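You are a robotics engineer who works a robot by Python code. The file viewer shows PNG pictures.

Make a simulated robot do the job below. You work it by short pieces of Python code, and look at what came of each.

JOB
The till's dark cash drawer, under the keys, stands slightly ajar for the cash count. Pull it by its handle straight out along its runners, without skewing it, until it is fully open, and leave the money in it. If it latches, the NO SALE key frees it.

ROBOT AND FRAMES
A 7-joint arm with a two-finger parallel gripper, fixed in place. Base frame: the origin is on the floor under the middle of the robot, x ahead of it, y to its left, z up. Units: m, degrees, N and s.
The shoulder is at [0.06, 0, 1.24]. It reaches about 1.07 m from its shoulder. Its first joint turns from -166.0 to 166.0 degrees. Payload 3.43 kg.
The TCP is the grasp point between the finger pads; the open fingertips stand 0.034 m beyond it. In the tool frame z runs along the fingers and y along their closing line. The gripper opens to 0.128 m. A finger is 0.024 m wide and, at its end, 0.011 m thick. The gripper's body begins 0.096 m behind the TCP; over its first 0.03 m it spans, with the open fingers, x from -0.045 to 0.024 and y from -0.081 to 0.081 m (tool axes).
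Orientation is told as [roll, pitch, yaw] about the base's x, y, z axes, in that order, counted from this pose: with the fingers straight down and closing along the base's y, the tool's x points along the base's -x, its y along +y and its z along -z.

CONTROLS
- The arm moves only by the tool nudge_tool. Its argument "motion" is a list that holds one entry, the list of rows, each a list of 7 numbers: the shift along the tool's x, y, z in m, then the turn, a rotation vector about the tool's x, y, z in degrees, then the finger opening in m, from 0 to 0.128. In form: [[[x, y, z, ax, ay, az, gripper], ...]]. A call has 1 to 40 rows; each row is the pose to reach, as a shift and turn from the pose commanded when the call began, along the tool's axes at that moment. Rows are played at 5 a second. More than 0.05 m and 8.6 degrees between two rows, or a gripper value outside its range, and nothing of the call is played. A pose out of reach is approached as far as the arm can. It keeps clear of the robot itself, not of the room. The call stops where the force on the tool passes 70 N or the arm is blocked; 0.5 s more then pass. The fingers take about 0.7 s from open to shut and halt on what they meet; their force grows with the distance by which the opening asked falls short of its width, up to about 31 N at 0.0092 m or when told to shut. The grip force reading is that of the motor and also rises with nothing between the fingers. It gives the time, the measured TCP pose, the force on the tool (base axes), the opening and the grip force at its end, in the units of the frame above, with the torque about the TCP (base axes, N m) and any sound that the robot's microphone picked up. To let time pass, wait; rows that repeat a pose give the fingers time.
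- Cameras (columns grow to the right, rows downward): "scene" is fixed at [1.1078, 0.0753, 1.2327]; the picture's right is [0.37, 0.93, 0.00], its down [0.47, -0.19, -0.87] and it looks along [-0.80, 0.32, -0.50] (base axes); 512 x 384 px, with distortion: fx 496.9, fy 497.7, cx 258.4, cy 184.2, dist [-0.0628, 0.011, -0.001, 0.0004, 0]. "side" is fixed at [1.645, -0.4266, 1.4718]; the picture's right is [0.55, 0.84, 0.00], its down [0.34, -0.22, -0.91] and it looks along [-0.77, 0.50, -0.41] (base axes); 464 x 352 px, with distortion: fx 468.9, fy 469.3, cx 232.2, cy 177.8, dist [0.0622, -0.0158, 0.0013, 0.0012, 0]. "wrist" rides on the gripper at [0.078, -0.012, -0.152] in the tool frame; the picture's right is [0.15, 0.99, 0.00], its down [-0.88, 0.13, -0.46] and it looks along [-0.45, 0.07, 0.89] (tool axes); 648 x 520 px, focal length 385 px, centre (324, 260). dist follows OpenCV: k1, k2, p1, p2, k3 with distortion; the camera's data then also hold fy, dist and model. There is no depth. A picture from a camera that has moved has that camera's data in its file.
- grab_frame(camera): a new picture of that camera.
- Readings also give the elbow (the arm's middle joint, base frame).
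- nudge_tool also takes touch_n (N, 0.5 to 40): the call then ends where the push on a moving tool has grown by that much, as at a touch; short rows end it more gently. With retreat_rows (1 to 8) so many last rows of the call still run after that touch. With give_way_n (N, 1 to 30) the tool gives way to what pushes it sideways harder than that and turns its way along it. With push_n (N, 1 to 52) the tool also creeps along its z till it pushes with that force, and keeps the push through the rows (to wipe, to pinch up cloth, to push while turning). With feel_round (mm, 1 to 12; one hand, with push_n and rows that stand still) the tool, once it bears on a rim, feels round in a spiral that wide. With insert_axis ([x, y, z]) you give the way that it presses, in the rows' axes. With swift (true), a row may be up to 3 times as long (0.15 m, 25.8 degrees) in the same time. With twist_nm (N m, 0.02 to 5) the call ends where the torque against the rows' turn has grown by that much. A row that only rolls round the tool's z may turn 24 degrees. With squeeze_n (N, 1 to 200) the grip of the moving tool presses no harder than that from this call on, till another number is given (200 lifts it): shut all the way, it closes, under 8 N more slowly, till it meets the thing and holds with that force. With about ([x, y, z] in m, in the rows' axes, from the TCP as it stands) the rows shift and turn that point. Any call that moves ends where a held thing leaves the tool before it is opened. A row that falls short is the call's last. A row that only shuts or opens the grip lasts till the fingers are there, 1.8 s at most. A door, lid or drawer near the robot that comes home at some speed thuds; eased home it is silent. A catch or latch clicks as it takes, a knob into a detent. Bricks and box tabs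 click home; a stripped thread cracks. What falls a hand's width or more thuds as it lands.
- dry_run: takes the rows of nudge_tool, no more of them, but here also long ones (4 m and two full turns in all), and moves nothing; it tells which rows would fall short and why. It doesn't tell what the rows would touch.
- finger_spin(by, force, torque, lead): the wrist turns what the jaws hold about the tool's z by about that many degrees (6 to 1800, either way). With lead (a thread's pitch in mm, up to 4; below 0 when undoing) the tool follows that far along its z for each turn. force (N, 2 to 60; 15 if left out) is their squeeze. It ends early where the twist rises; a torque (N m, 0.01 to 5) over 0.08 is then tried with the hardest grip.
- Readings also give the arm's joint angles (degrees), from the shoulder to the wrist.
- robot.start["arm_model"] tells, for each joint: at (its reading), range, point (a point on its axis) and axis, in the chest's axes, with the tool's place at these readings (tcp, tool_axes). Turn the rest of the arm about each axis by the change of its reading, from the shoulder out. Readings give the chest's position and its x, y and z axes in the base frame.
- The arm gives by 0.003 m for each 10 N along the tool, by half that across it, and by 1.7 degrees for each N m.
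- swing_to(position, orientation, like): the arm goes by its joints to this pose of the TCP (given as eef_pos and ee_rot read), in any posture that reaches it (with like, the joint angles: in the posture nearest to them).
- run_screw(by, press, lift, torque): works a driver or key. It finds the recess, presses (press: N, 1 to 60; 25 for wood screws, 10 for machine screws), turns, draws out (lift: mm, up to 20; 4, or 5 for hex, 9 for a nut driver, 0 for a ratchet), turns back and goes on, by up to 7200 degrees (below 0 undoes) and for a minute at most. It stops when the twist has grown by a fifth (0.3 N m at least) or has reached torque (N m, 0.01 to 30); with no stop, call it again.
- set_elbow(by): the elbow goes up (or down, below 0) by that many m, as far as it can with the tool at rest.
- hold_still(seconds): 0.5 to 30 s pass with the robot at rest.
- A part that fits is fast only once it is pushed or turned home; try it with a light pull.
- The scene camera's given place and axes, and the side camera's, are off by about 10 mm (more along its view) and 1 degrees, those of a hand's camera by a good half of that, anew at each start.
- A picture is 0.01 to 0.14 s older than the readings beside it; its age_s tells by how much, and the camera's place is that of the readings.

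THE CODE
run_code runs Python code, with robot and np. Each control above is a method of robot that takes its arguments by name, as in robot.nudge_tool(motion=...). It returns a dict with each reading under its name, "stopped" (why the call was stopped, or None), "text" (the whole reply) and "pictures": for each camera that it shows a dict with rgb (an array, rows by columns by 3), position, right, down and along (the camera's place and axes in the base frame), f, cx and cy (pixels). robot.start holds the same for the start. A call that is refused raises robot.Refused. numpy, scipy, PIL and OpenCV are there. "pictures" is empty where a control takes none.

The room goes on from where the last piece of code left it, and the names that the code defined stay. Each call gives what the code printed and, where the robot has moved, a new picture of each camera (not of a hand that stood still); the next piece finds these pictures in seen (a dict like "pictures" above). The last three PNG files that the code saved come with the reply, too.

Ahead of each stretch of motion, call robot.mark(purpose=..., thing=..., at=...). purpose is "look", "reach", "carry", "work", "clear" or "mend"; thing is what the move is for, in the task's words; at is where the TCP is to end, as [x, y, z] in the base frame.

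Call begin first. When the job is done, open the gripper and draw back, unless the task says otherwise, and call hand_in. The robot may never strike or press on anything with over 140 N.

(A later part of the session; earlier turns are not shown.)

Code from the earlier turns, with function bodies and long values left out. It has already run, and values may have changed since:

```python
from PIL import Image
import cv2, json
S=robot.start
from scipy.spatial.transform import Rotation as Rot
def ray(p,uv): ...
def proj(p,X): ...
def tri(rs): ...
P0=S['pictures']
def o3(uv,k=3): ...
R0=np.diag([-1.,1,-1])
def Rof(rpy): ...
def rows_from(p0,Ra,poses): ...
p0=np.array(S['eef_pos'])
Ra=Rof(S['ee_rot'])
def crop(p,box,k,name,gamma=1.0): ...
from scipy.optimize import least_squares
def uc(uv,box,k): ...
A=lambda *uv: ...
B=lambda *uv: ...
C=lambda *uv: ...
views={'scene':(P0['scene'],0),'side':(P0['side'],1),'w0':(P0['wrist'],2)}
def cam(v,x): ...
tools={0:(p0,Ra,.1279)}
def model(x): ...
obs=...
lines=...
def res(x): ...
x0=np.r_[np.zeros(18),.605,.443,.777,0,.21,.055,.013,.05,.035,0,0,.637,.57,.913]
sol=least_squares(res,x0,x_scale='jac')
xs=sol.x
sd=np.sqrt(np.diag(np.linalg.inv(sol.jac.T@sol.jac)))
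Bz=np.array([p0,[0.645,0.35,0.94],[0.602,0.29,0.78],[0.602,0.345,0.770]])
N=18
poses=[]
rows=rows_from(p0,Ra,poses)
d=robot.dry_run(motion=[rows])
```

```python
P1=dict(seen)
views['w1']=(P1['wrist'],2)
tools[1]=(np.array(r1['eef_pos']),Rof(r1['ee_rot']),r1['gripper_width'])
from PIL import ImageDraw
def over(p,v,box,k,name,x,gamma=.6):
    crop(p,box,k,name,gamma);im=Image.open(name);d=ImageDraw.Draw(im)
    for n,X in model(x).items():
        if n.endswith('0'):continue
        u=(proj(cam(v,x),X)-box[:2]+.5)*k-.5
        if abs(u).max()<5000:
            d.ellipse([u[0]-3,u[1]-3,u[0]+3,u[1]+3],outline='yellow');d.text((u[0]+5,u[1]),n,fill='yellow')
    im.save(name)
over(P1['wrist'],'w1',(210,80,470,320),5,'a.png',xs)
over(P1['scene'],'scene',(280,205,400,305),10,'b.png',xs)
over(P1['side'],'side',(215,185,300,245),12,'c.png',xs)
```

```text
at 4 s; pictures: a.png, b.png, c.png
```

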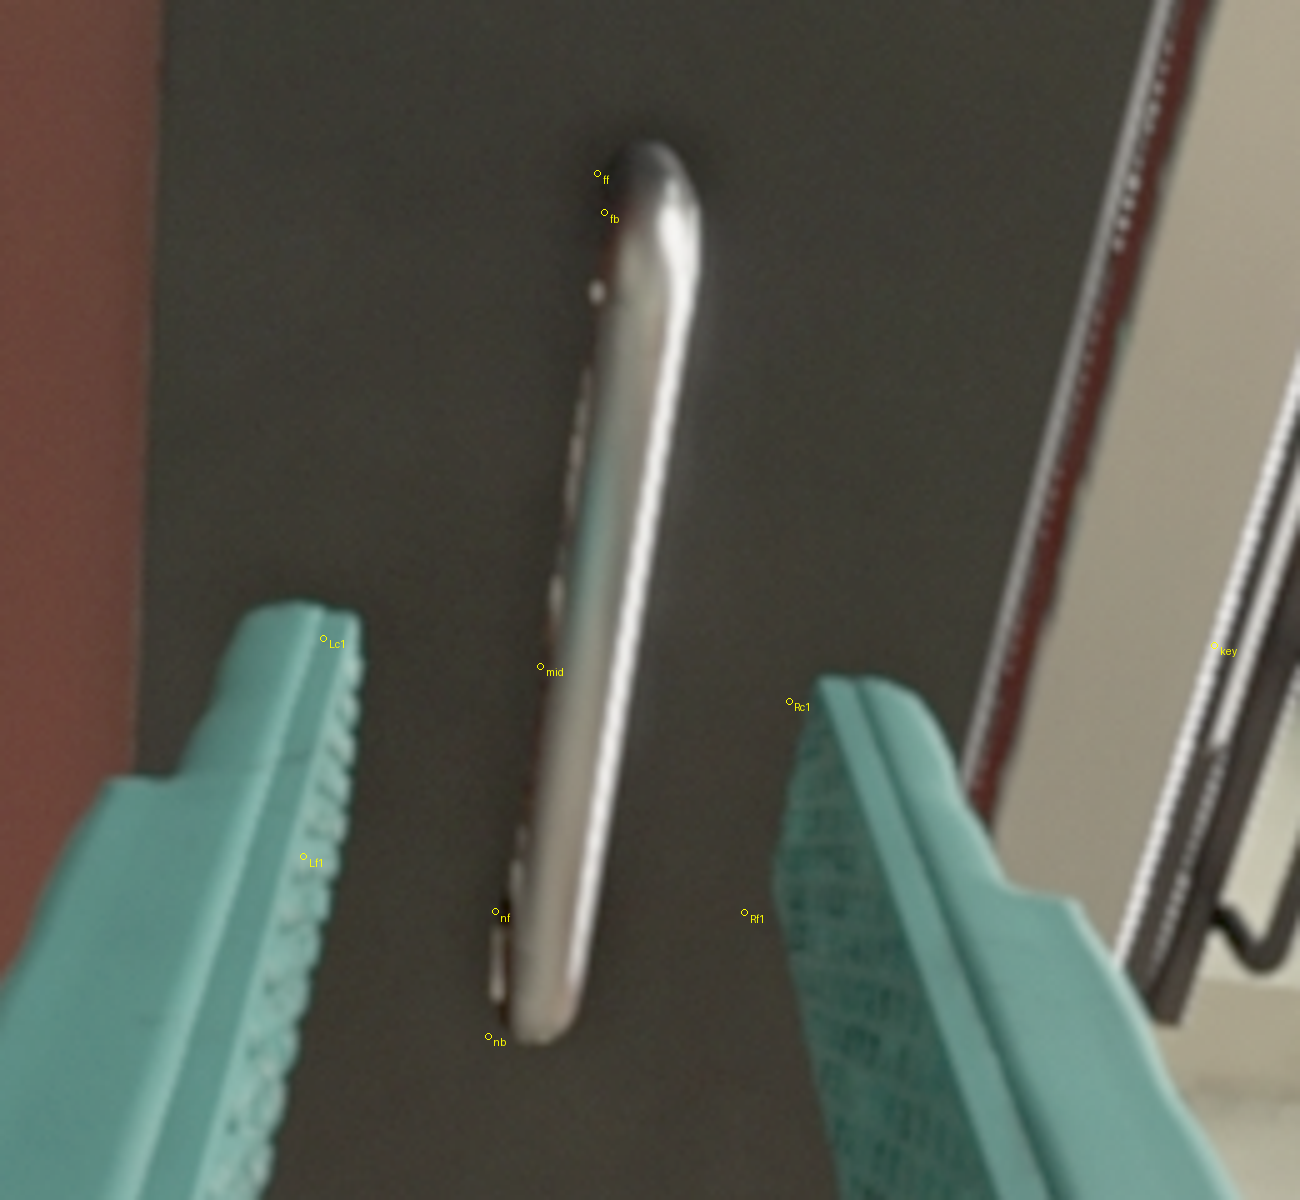

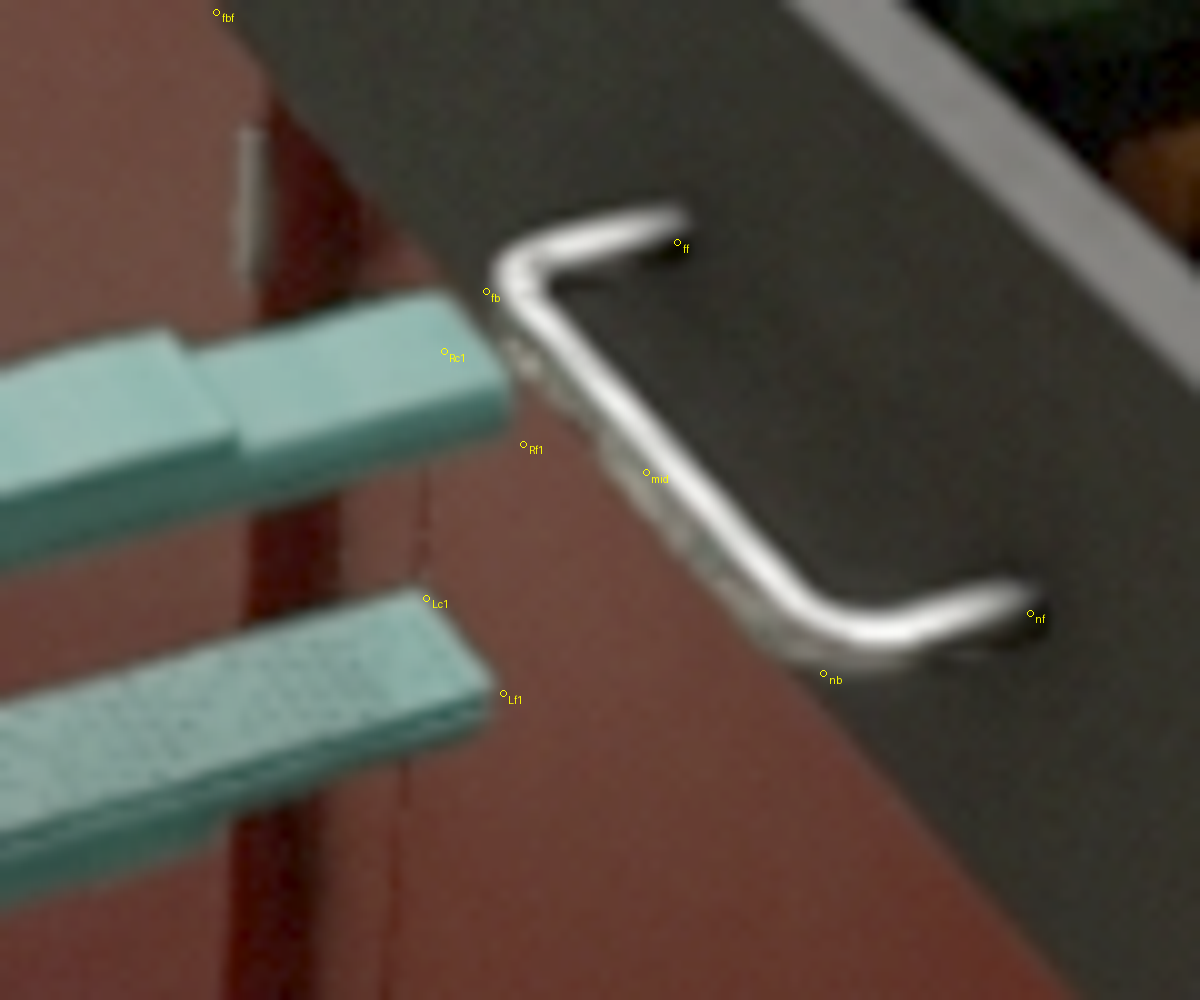

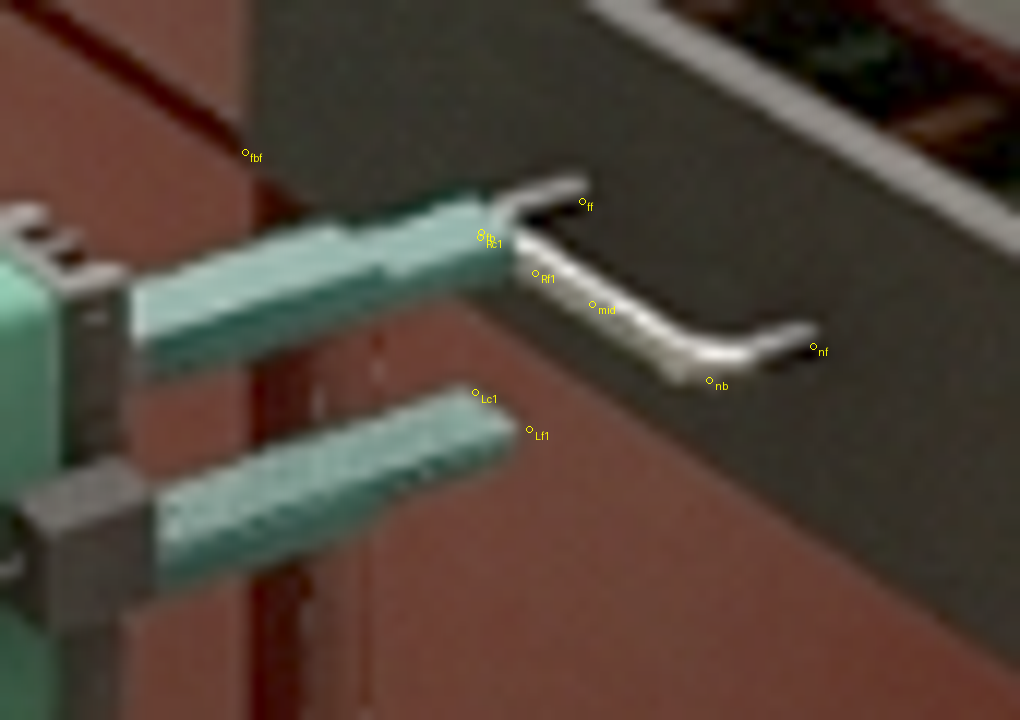

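```python
for t,P in((0,P0),(1,P1)):
    p,R,g=tools[t];w=P['wrist'];print(R.T@(w['position']-p),R.T@w['right'],R.T@w['along'])
D_=lambda *uv:uc(uv,(210,80),5);E_=lambda *uv:uc(uv,(280,205),10);F_=lambda *uv:uc(uv,(215,185),12)
obs+=[('w1','Lc1',D_(360,613)),('w1','Rc1',D_(817,678)),('w1','Rf1',D_(775,870)),('w1','ff',D_(645,178)),
('scene','Lc1',E_(418,588)),('scene','Lf1',E_(496,684)),('scene','Rf1',E_(511,428)),('side','Lc1',F_(466,385)),('side','Lf1',F_(517,425))]
lines+=[('w1','fb','nb',D_(631,400)),('w1','fb','nb',D_(553,880)),('w1','fbf','nbf',D_(162,0)),('w1','fbf','nbf',D_(135,740)),('w1','ftf','ntf',D_(1155,0)),('w1','ftf','ntf',D_(962,770))]
sol=least_squares(res,xs,x_scale='jac',loss='soft_l1');xs1=sol.x
print(xs1[:18].reshape(3,6));print(xs1[18:]);print(np.round(sol.fun,1));print(model(xs1)['mid'])
```

```text
[ 0.076  -0.0128 -0.1529] [ 0.1476  0.989  -0.0015] [-0.451   0.0686  0.89  ]
[ 0.0787 -0.0093 -0.1518] [0.1482 0.9889 0.0018] [-0.4528  0.0662  0.8892]
[[-0.0014  0.0021  0.0014  0.0152 -0.4132  0.2789]
 [ 0.0032  0.0005 -0.0002  0.0403  0.9787 -0.2799]
 [-0.0019 -0.0007  0.0059  0.0574  0.4091  0.471 ]]
[ 0.6034  0.442   0.7726 -0.0155  0.2146  0.0565  0.0151  0.05    0.035
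  0.0006  0.0009  0.6377  0.5658  0.9118]
[-1.4 -0.4  0.3  0.4 -1.   0.2 -0.6  0.9 -1.2  0.6 -0.7 -0.2  1.1 -1.1
  1.3 -2.2  0.6 -0.2 -0.6 -0.3  0.3  0.2 -0.1  0.4 -0.5  0.7 -0.2  0.4
 -0.4 -1.5  0.2 -0.1  0.4  0.  -0.1 -0.3 -0.8  0.2  0.7  0.9 -0.2 -2.5
  2.4 -0.4  1.3  0.7 -0.2 -0.2  2.1 -2.7  1.5 -0.7  1.7 -1.9  1.2 -2.
 -0.1 -0.4  0.7  0.4 -0.7  0.2  0.5  0.3 -3.2  1.5 -1.8  1.3 -2.2  4.
 -1.1  0.7  0.3  0.8  0.2  0.8  0.6  1.1  0.4  0.6  0.6  0.4  0.1  0.2
 -0.6  0.1  0.7  0.9 -0.8  0.3  0.8 -0.4  0.3 -0.2 -0.2  0.4  0.1  0.
 -0.6  0.4  0.5  0.1 -0.   0.1  1.4 -0.4 -0.6 -0.2  1.1  0.1  1.1  1.2
  0.9]
[0.6034 0.407  0.7733]
at 4 s; pictures: none, as the robot has not moved
```

```python
pg=np.array([0.6025,0.398,0.772]);N=6;poses=[]
for i in range(1,N+1):
    t=i/N;s=3*t*t-2*t**3
    poses.append((pc+(pg-pc)*s,Rc,.045-.013*s))
poses.append((pg,Rc,0.0))
robot.mark(purpose='reach',thing="the cash drawer's handle",at=pg.tolist())
r=robot.nudge_tool(motion=[rows_from(pc,Rc,poses)]);print(r['text']);r2=r;pc=pg
crop(robot.grab_frame(camera='scene')['pictures']['scene'],(280,205,400,305),8,'b.png',.6)
```

```text
clock: 5.9
eef_pos: [0.6032, 0.3972, 0.7729]
ee_rot: [90.2, 0.1, 0.1]
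force: [0.6, -0.4, 0.3]
ft_torque: [0.0, -0.02, 0.06]
gripper_width: 0.0097
grasp_force: 31.1
joint angles: [23.2, 30.6, -67.9, 66.2, 125.9, -54.4, -12.3]
elbow: [0.291, -0.0602, 0.8745]
joints allow a turn about the tool's z of: [200.0, -160.0]
chest position: [0.0602, 0.0001, 1.2392]
chest axes: [[1.0, 0.0, 0.0001], [0.0, 1.0, 0.0], [-0.0001, 0.0, 1.0]]
at 6 s; pictures: scene, wrist, side, b.png
```

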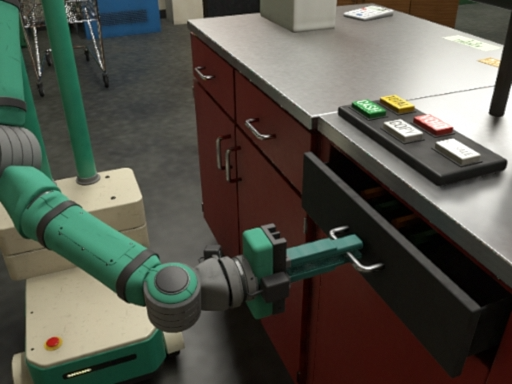

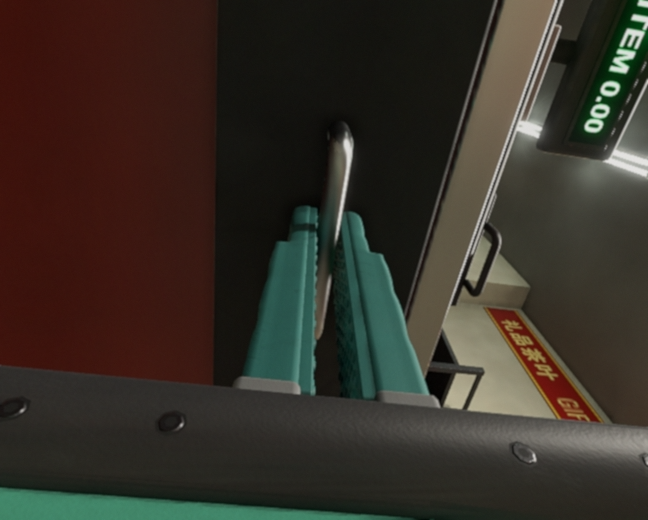

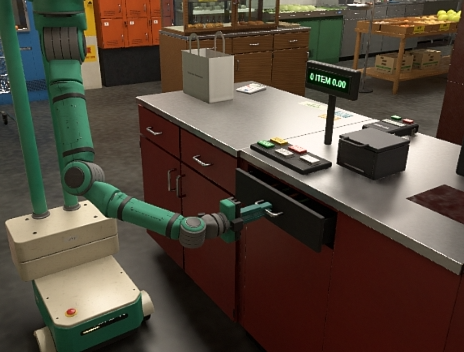

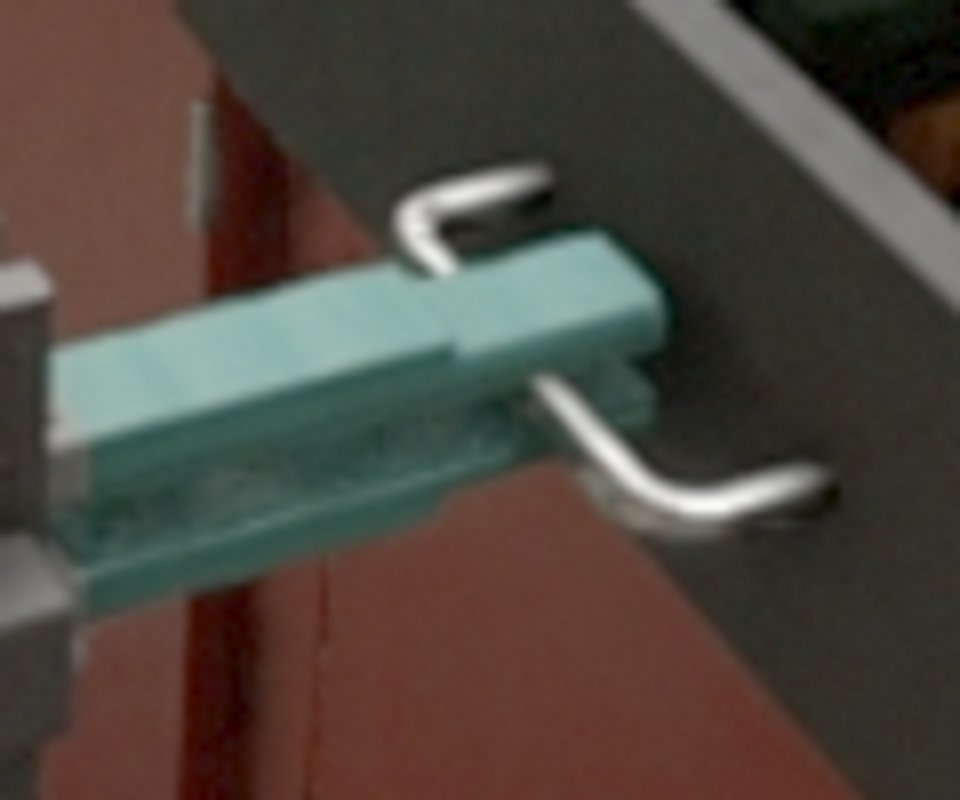

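```python
robot.mark(purpose='work',thing="the cash drawer, pulled by its handle until fully open",at=[0.6025,0.15,0.772])
rows=[[0,0,-0.01*i,0,0,0,0.0] for i in range(1,35)]
r=robot.nudge_tool(motion=[rows],touch_n=18,give_way_n=4);print(r['text']);r3=r
```

```text
clock: 17.5
eef_pos: [0.6036, 0.1345, 0.7721]
ee_rot: [90.1, 0.0, -0.1]
force: [2.0, 2.8, 0.7]
ft_torque: [0.06, 0.08, 0.31]
gripper_width: 0.0098
grasp_force: 30.7
joint angles: [51.2, 28.4, -65.8, 68.0, 117.3, -82.3, -8.6]
elbow: [0.2294, -0.148, 0.8669]
joints allow a turn about the tool's z of: [200.0, -160.0]
chest position: [0.0602, 0.0001, 1.2392]
chest axes: [[1.0, 0.0, 0.0001], [0.0, 1.0, 0.0], [-0.0001, 0.0, 1.0]]
stopped in row 28: the force on the tool changed by as much as was asked; the commanded pose now lies on the row's line, as far along as the tool got
at 17 s; pictures: scene, wrist, side
```

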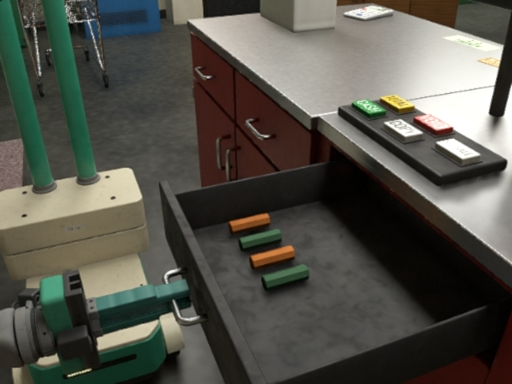

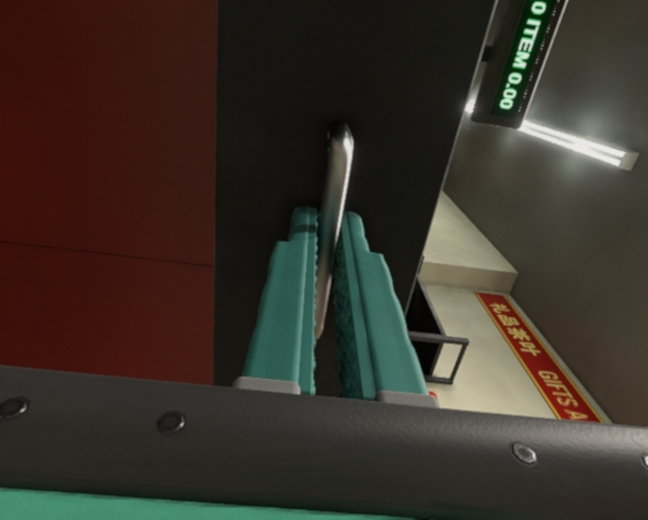

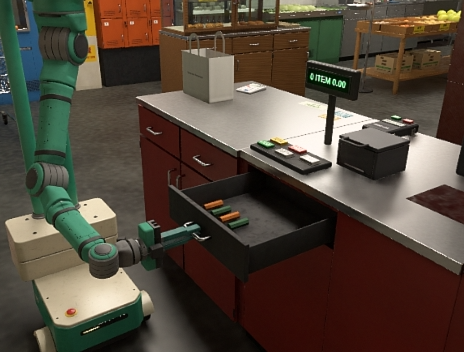

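```python
P3=dict(seen)
def avg(c,n=6):
    ps=[robot.grab_frame(camera=c)['pictures'][c] for _ in range(n)]
    q=dict(ps[0]);q['rgb']=np.mean([p['rgb'] for p in ps],0);return q
sc=avg('scene');si=avg('side')
crop(sc,(140,110,512,384),4,'a.png',.4)
crop(si,(150,130,464,300),5,'b.png',.4)
def onz(v,uv,z):
    o,d=ray(cam(v,xs1),uv);return o+d*(z-o[2])/d[2]
print('opening corner',onz('side',C(1005,745),.835),onz('side',C(972,1068),.715))
print('counter back',onz('side',o3((1310,415)),.89),onz('side',o3((1100,345)),.89),'front',onz('side',o3((1200,700)),.89))
```

```text
opening corner [0.8227 0.498  0.835 ] [0.8238 0.498  0.715 ]
counter back [0.6663 1.1718 0.89  ] [0.3085 1.1928 0.89  ] front [1.0517 0.4709 0.89  ]
at 17 s; pictures: a.png, b.png
```

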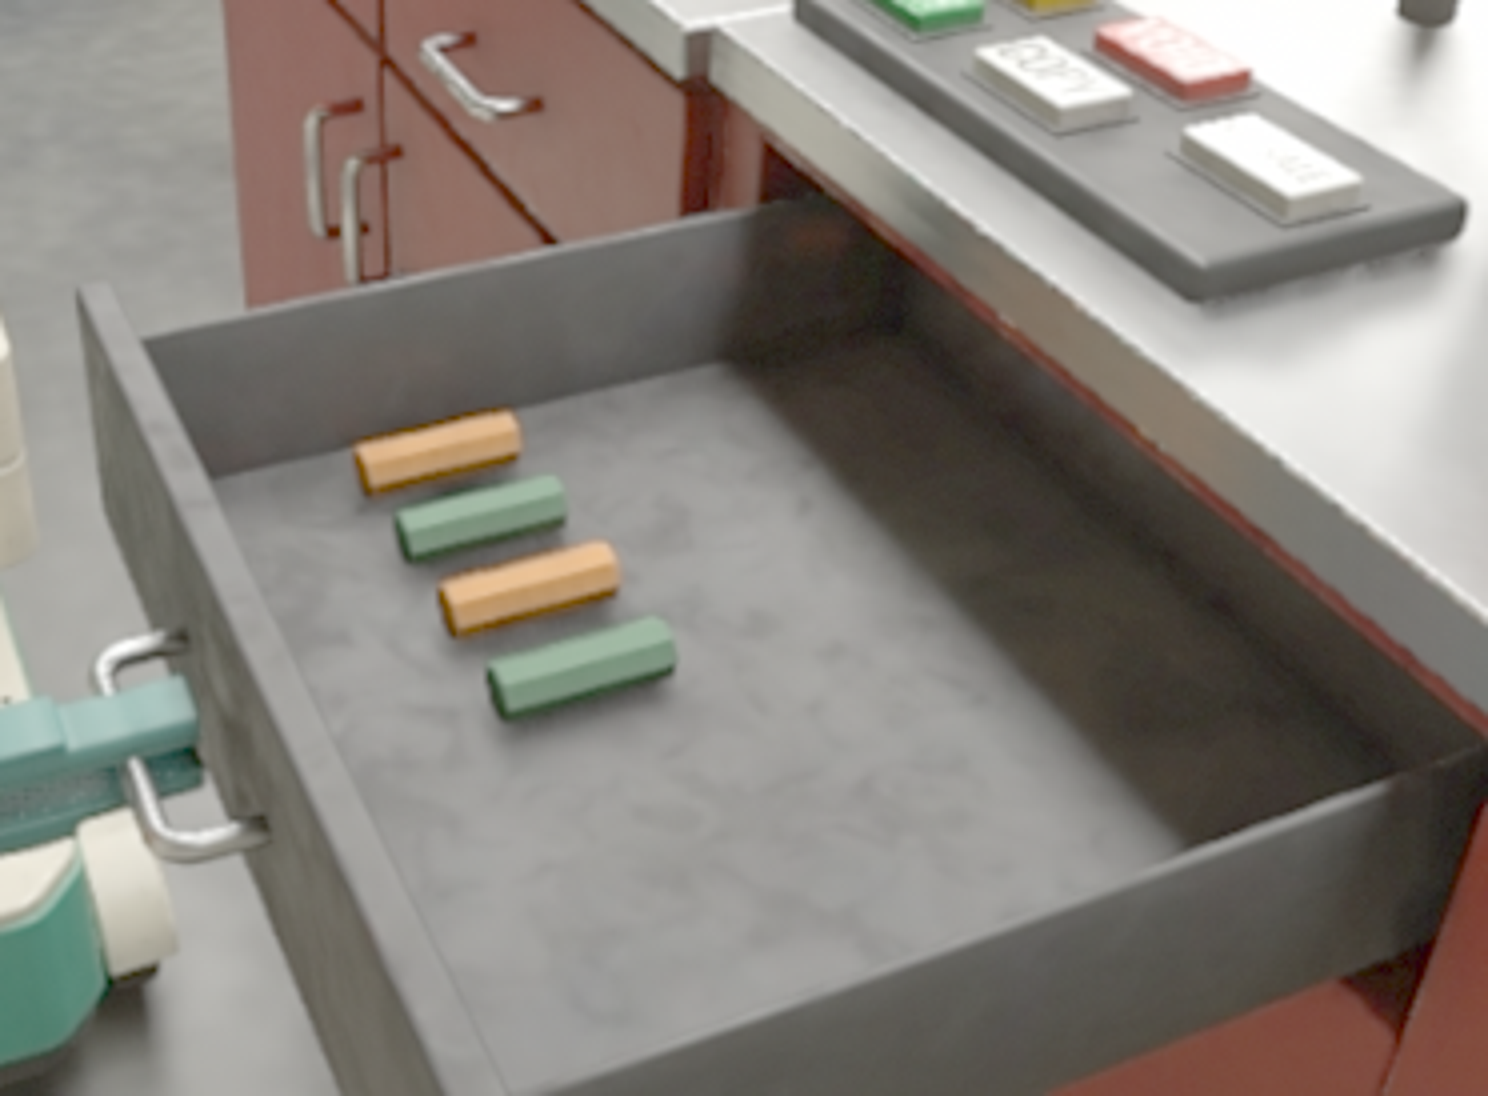

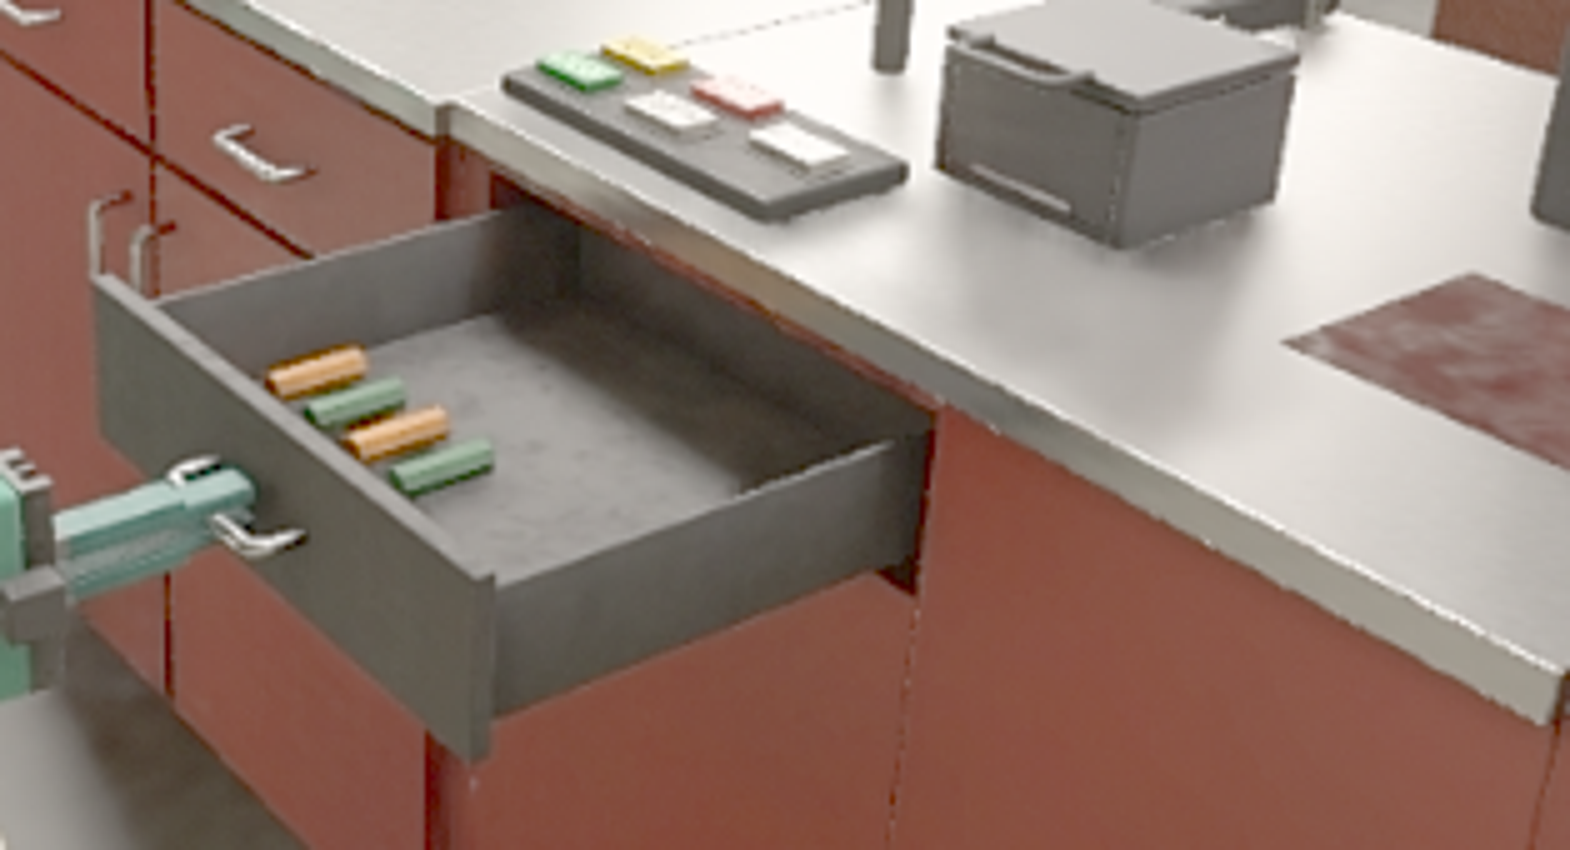

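```python
def onx(v,uv,x):
    o,d=ray(cam(v,xs1),uv);return o+d*(x-o[0])/d[0]
print('back corner',onx('scene',uc((898,325),(140,110),4),.40),onx('side',uc((578,290),(150,130),5),.40))
print('front',onz('scene',uc((78,290),(140,110),4),.829),onz('side',uc((478,582),(150,130),5),.829),onz('side',uc((92,279),(150,130),5),.829))
```

```text
back corner [0.4    0.5746 0.7265] [0.4    0.5713 0.7277]
front [0.3931 0.1789 0.829 ] [0.8207 0.1788 0.829 ] [0.3867 0.1791 0.829 ]
at 17 s; pictures: none, as the robot has not moved
```

```python
robot.mark(purpose='clear',thing="the cash drawer's handle",at=[0.6036,0.0345,0.772])
rows=[[0,0,0,0,0,0,.04]]
N=6
for i in range(1,N+1):
    t=i/N;s=3*t*t-2*t**3
    rows.append([0,0,-.10*s,0,0,0,.04+.06*t])
r=robot.nudge_tool(motion=[rows]);print(r['text'])
si2=avg('side');sc2=avg('scene')
for a,b,box in((si,si2,(205,215,260,290)),(sc,sc2,(150,170,330,262))):
    g=lambda p:p['rgb'][box[1]:box[3],box[0]:box[2]].mean(2).astype(np.float32)
    print(cv2.findTransformECC(g(a),g(b),np.eye(2,3,dtype=np.float32),cv2.MOTION_TRANSLATION)[1][:,2])
crop(si2,(50,130,364,330),5,'b.png',.5)
```

```text
clock: 19.5
eef_pos: [0.6007, 0.0342, 0.7732]
ee_rot: [90.1, -0.1, 0.0]
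force: [-0.1, 0.3, -0.4]
ft_torque: [0.0, 0.02, -0.02]
gripper_width: 0.0995
grasp_force: 0.1
joint angles: [55.3, 32.7, -64.0, 61.0, 119.4, -92.0, -11.6]
elbow: [0.2322, -0.1852, 0.8864]
joints allow a turn about the tool's z of: [200.0, -160.0]
chest position: [0.0602, -0.0, 1.2392]
chest axes: [[1.0, 0.0, 0.0001], [0.0, 1.0, 0.0001], [-0.0001, -0.0001, 1.0]]
[-0.0008 -0.0095]
[-0.0033  0.0014]
at 19 s; pictures: scene, wrist, side, b.png
```

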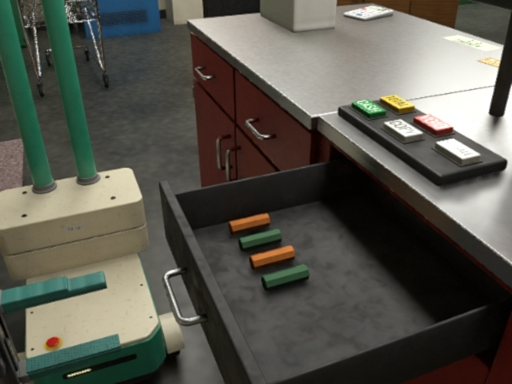

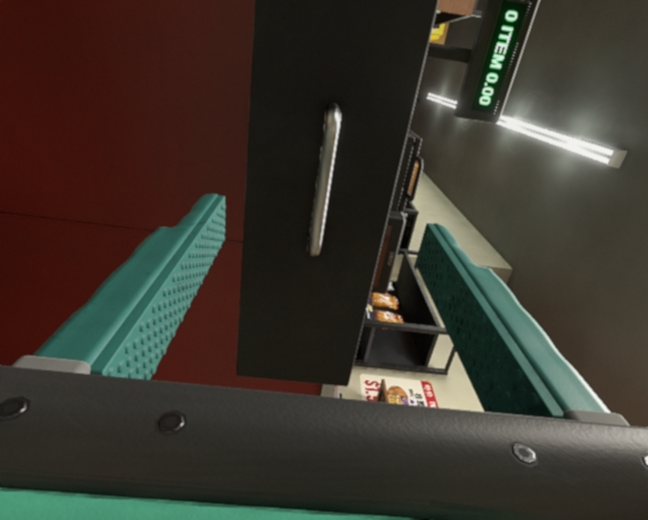

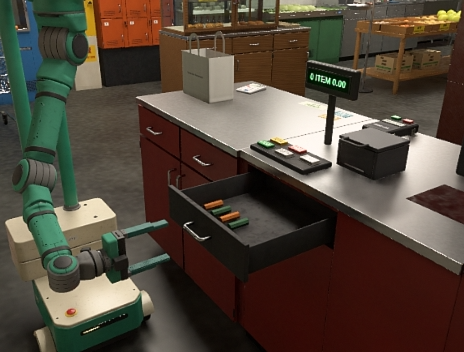

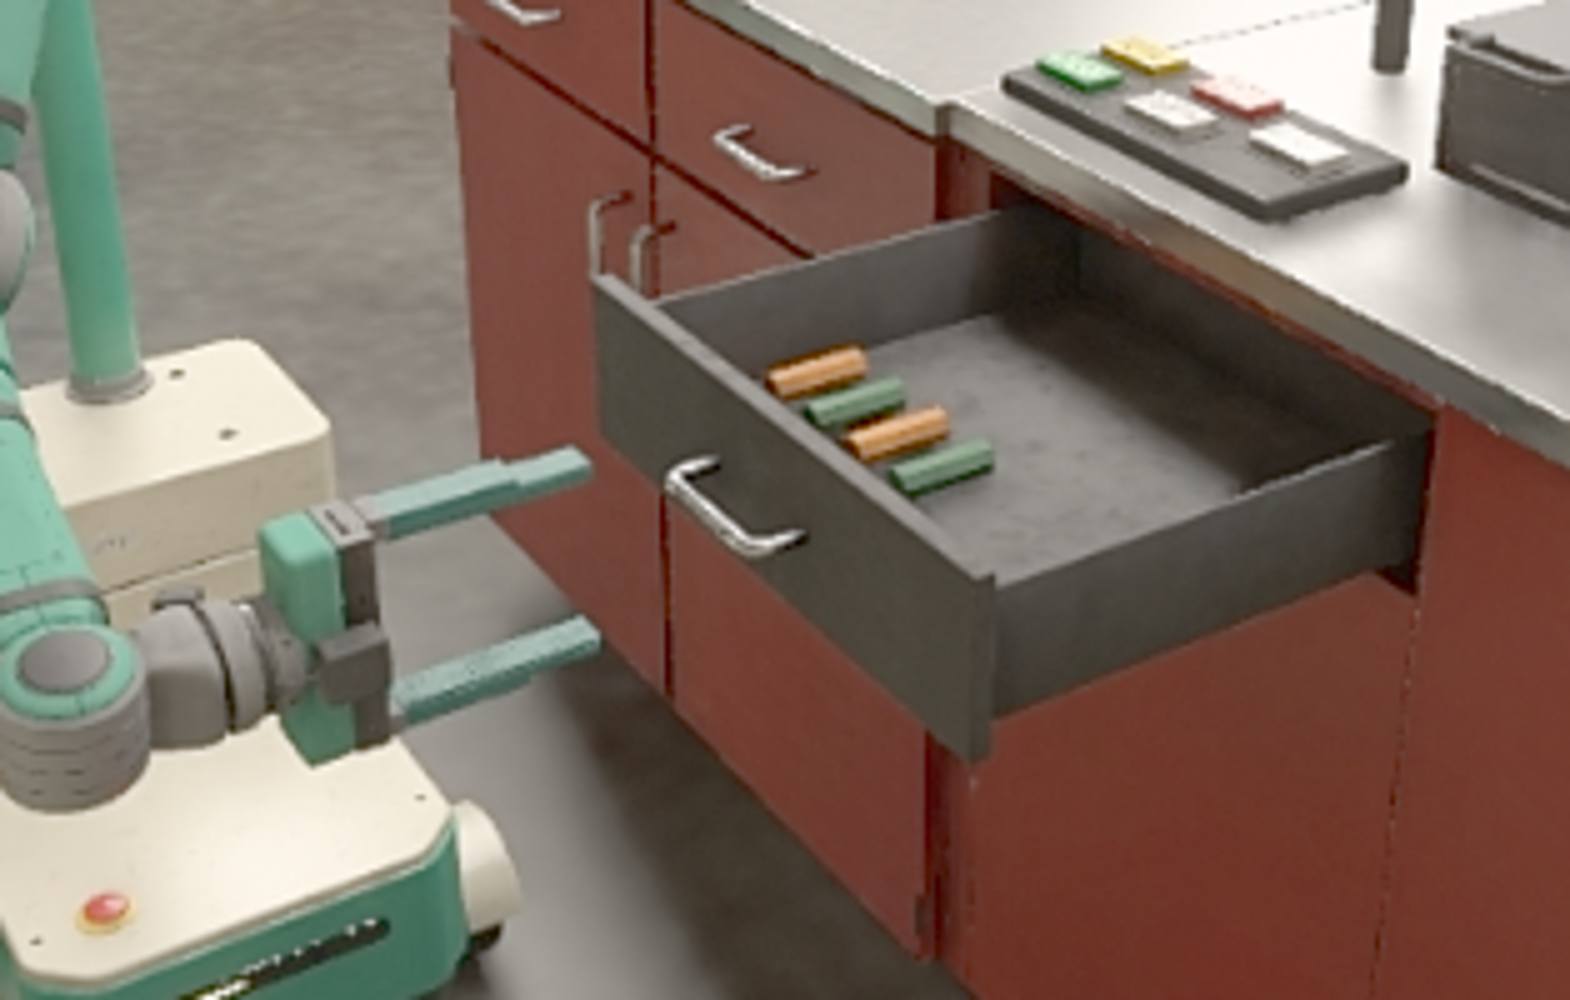

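Request:
hand_in()

```text
Handed in.
```

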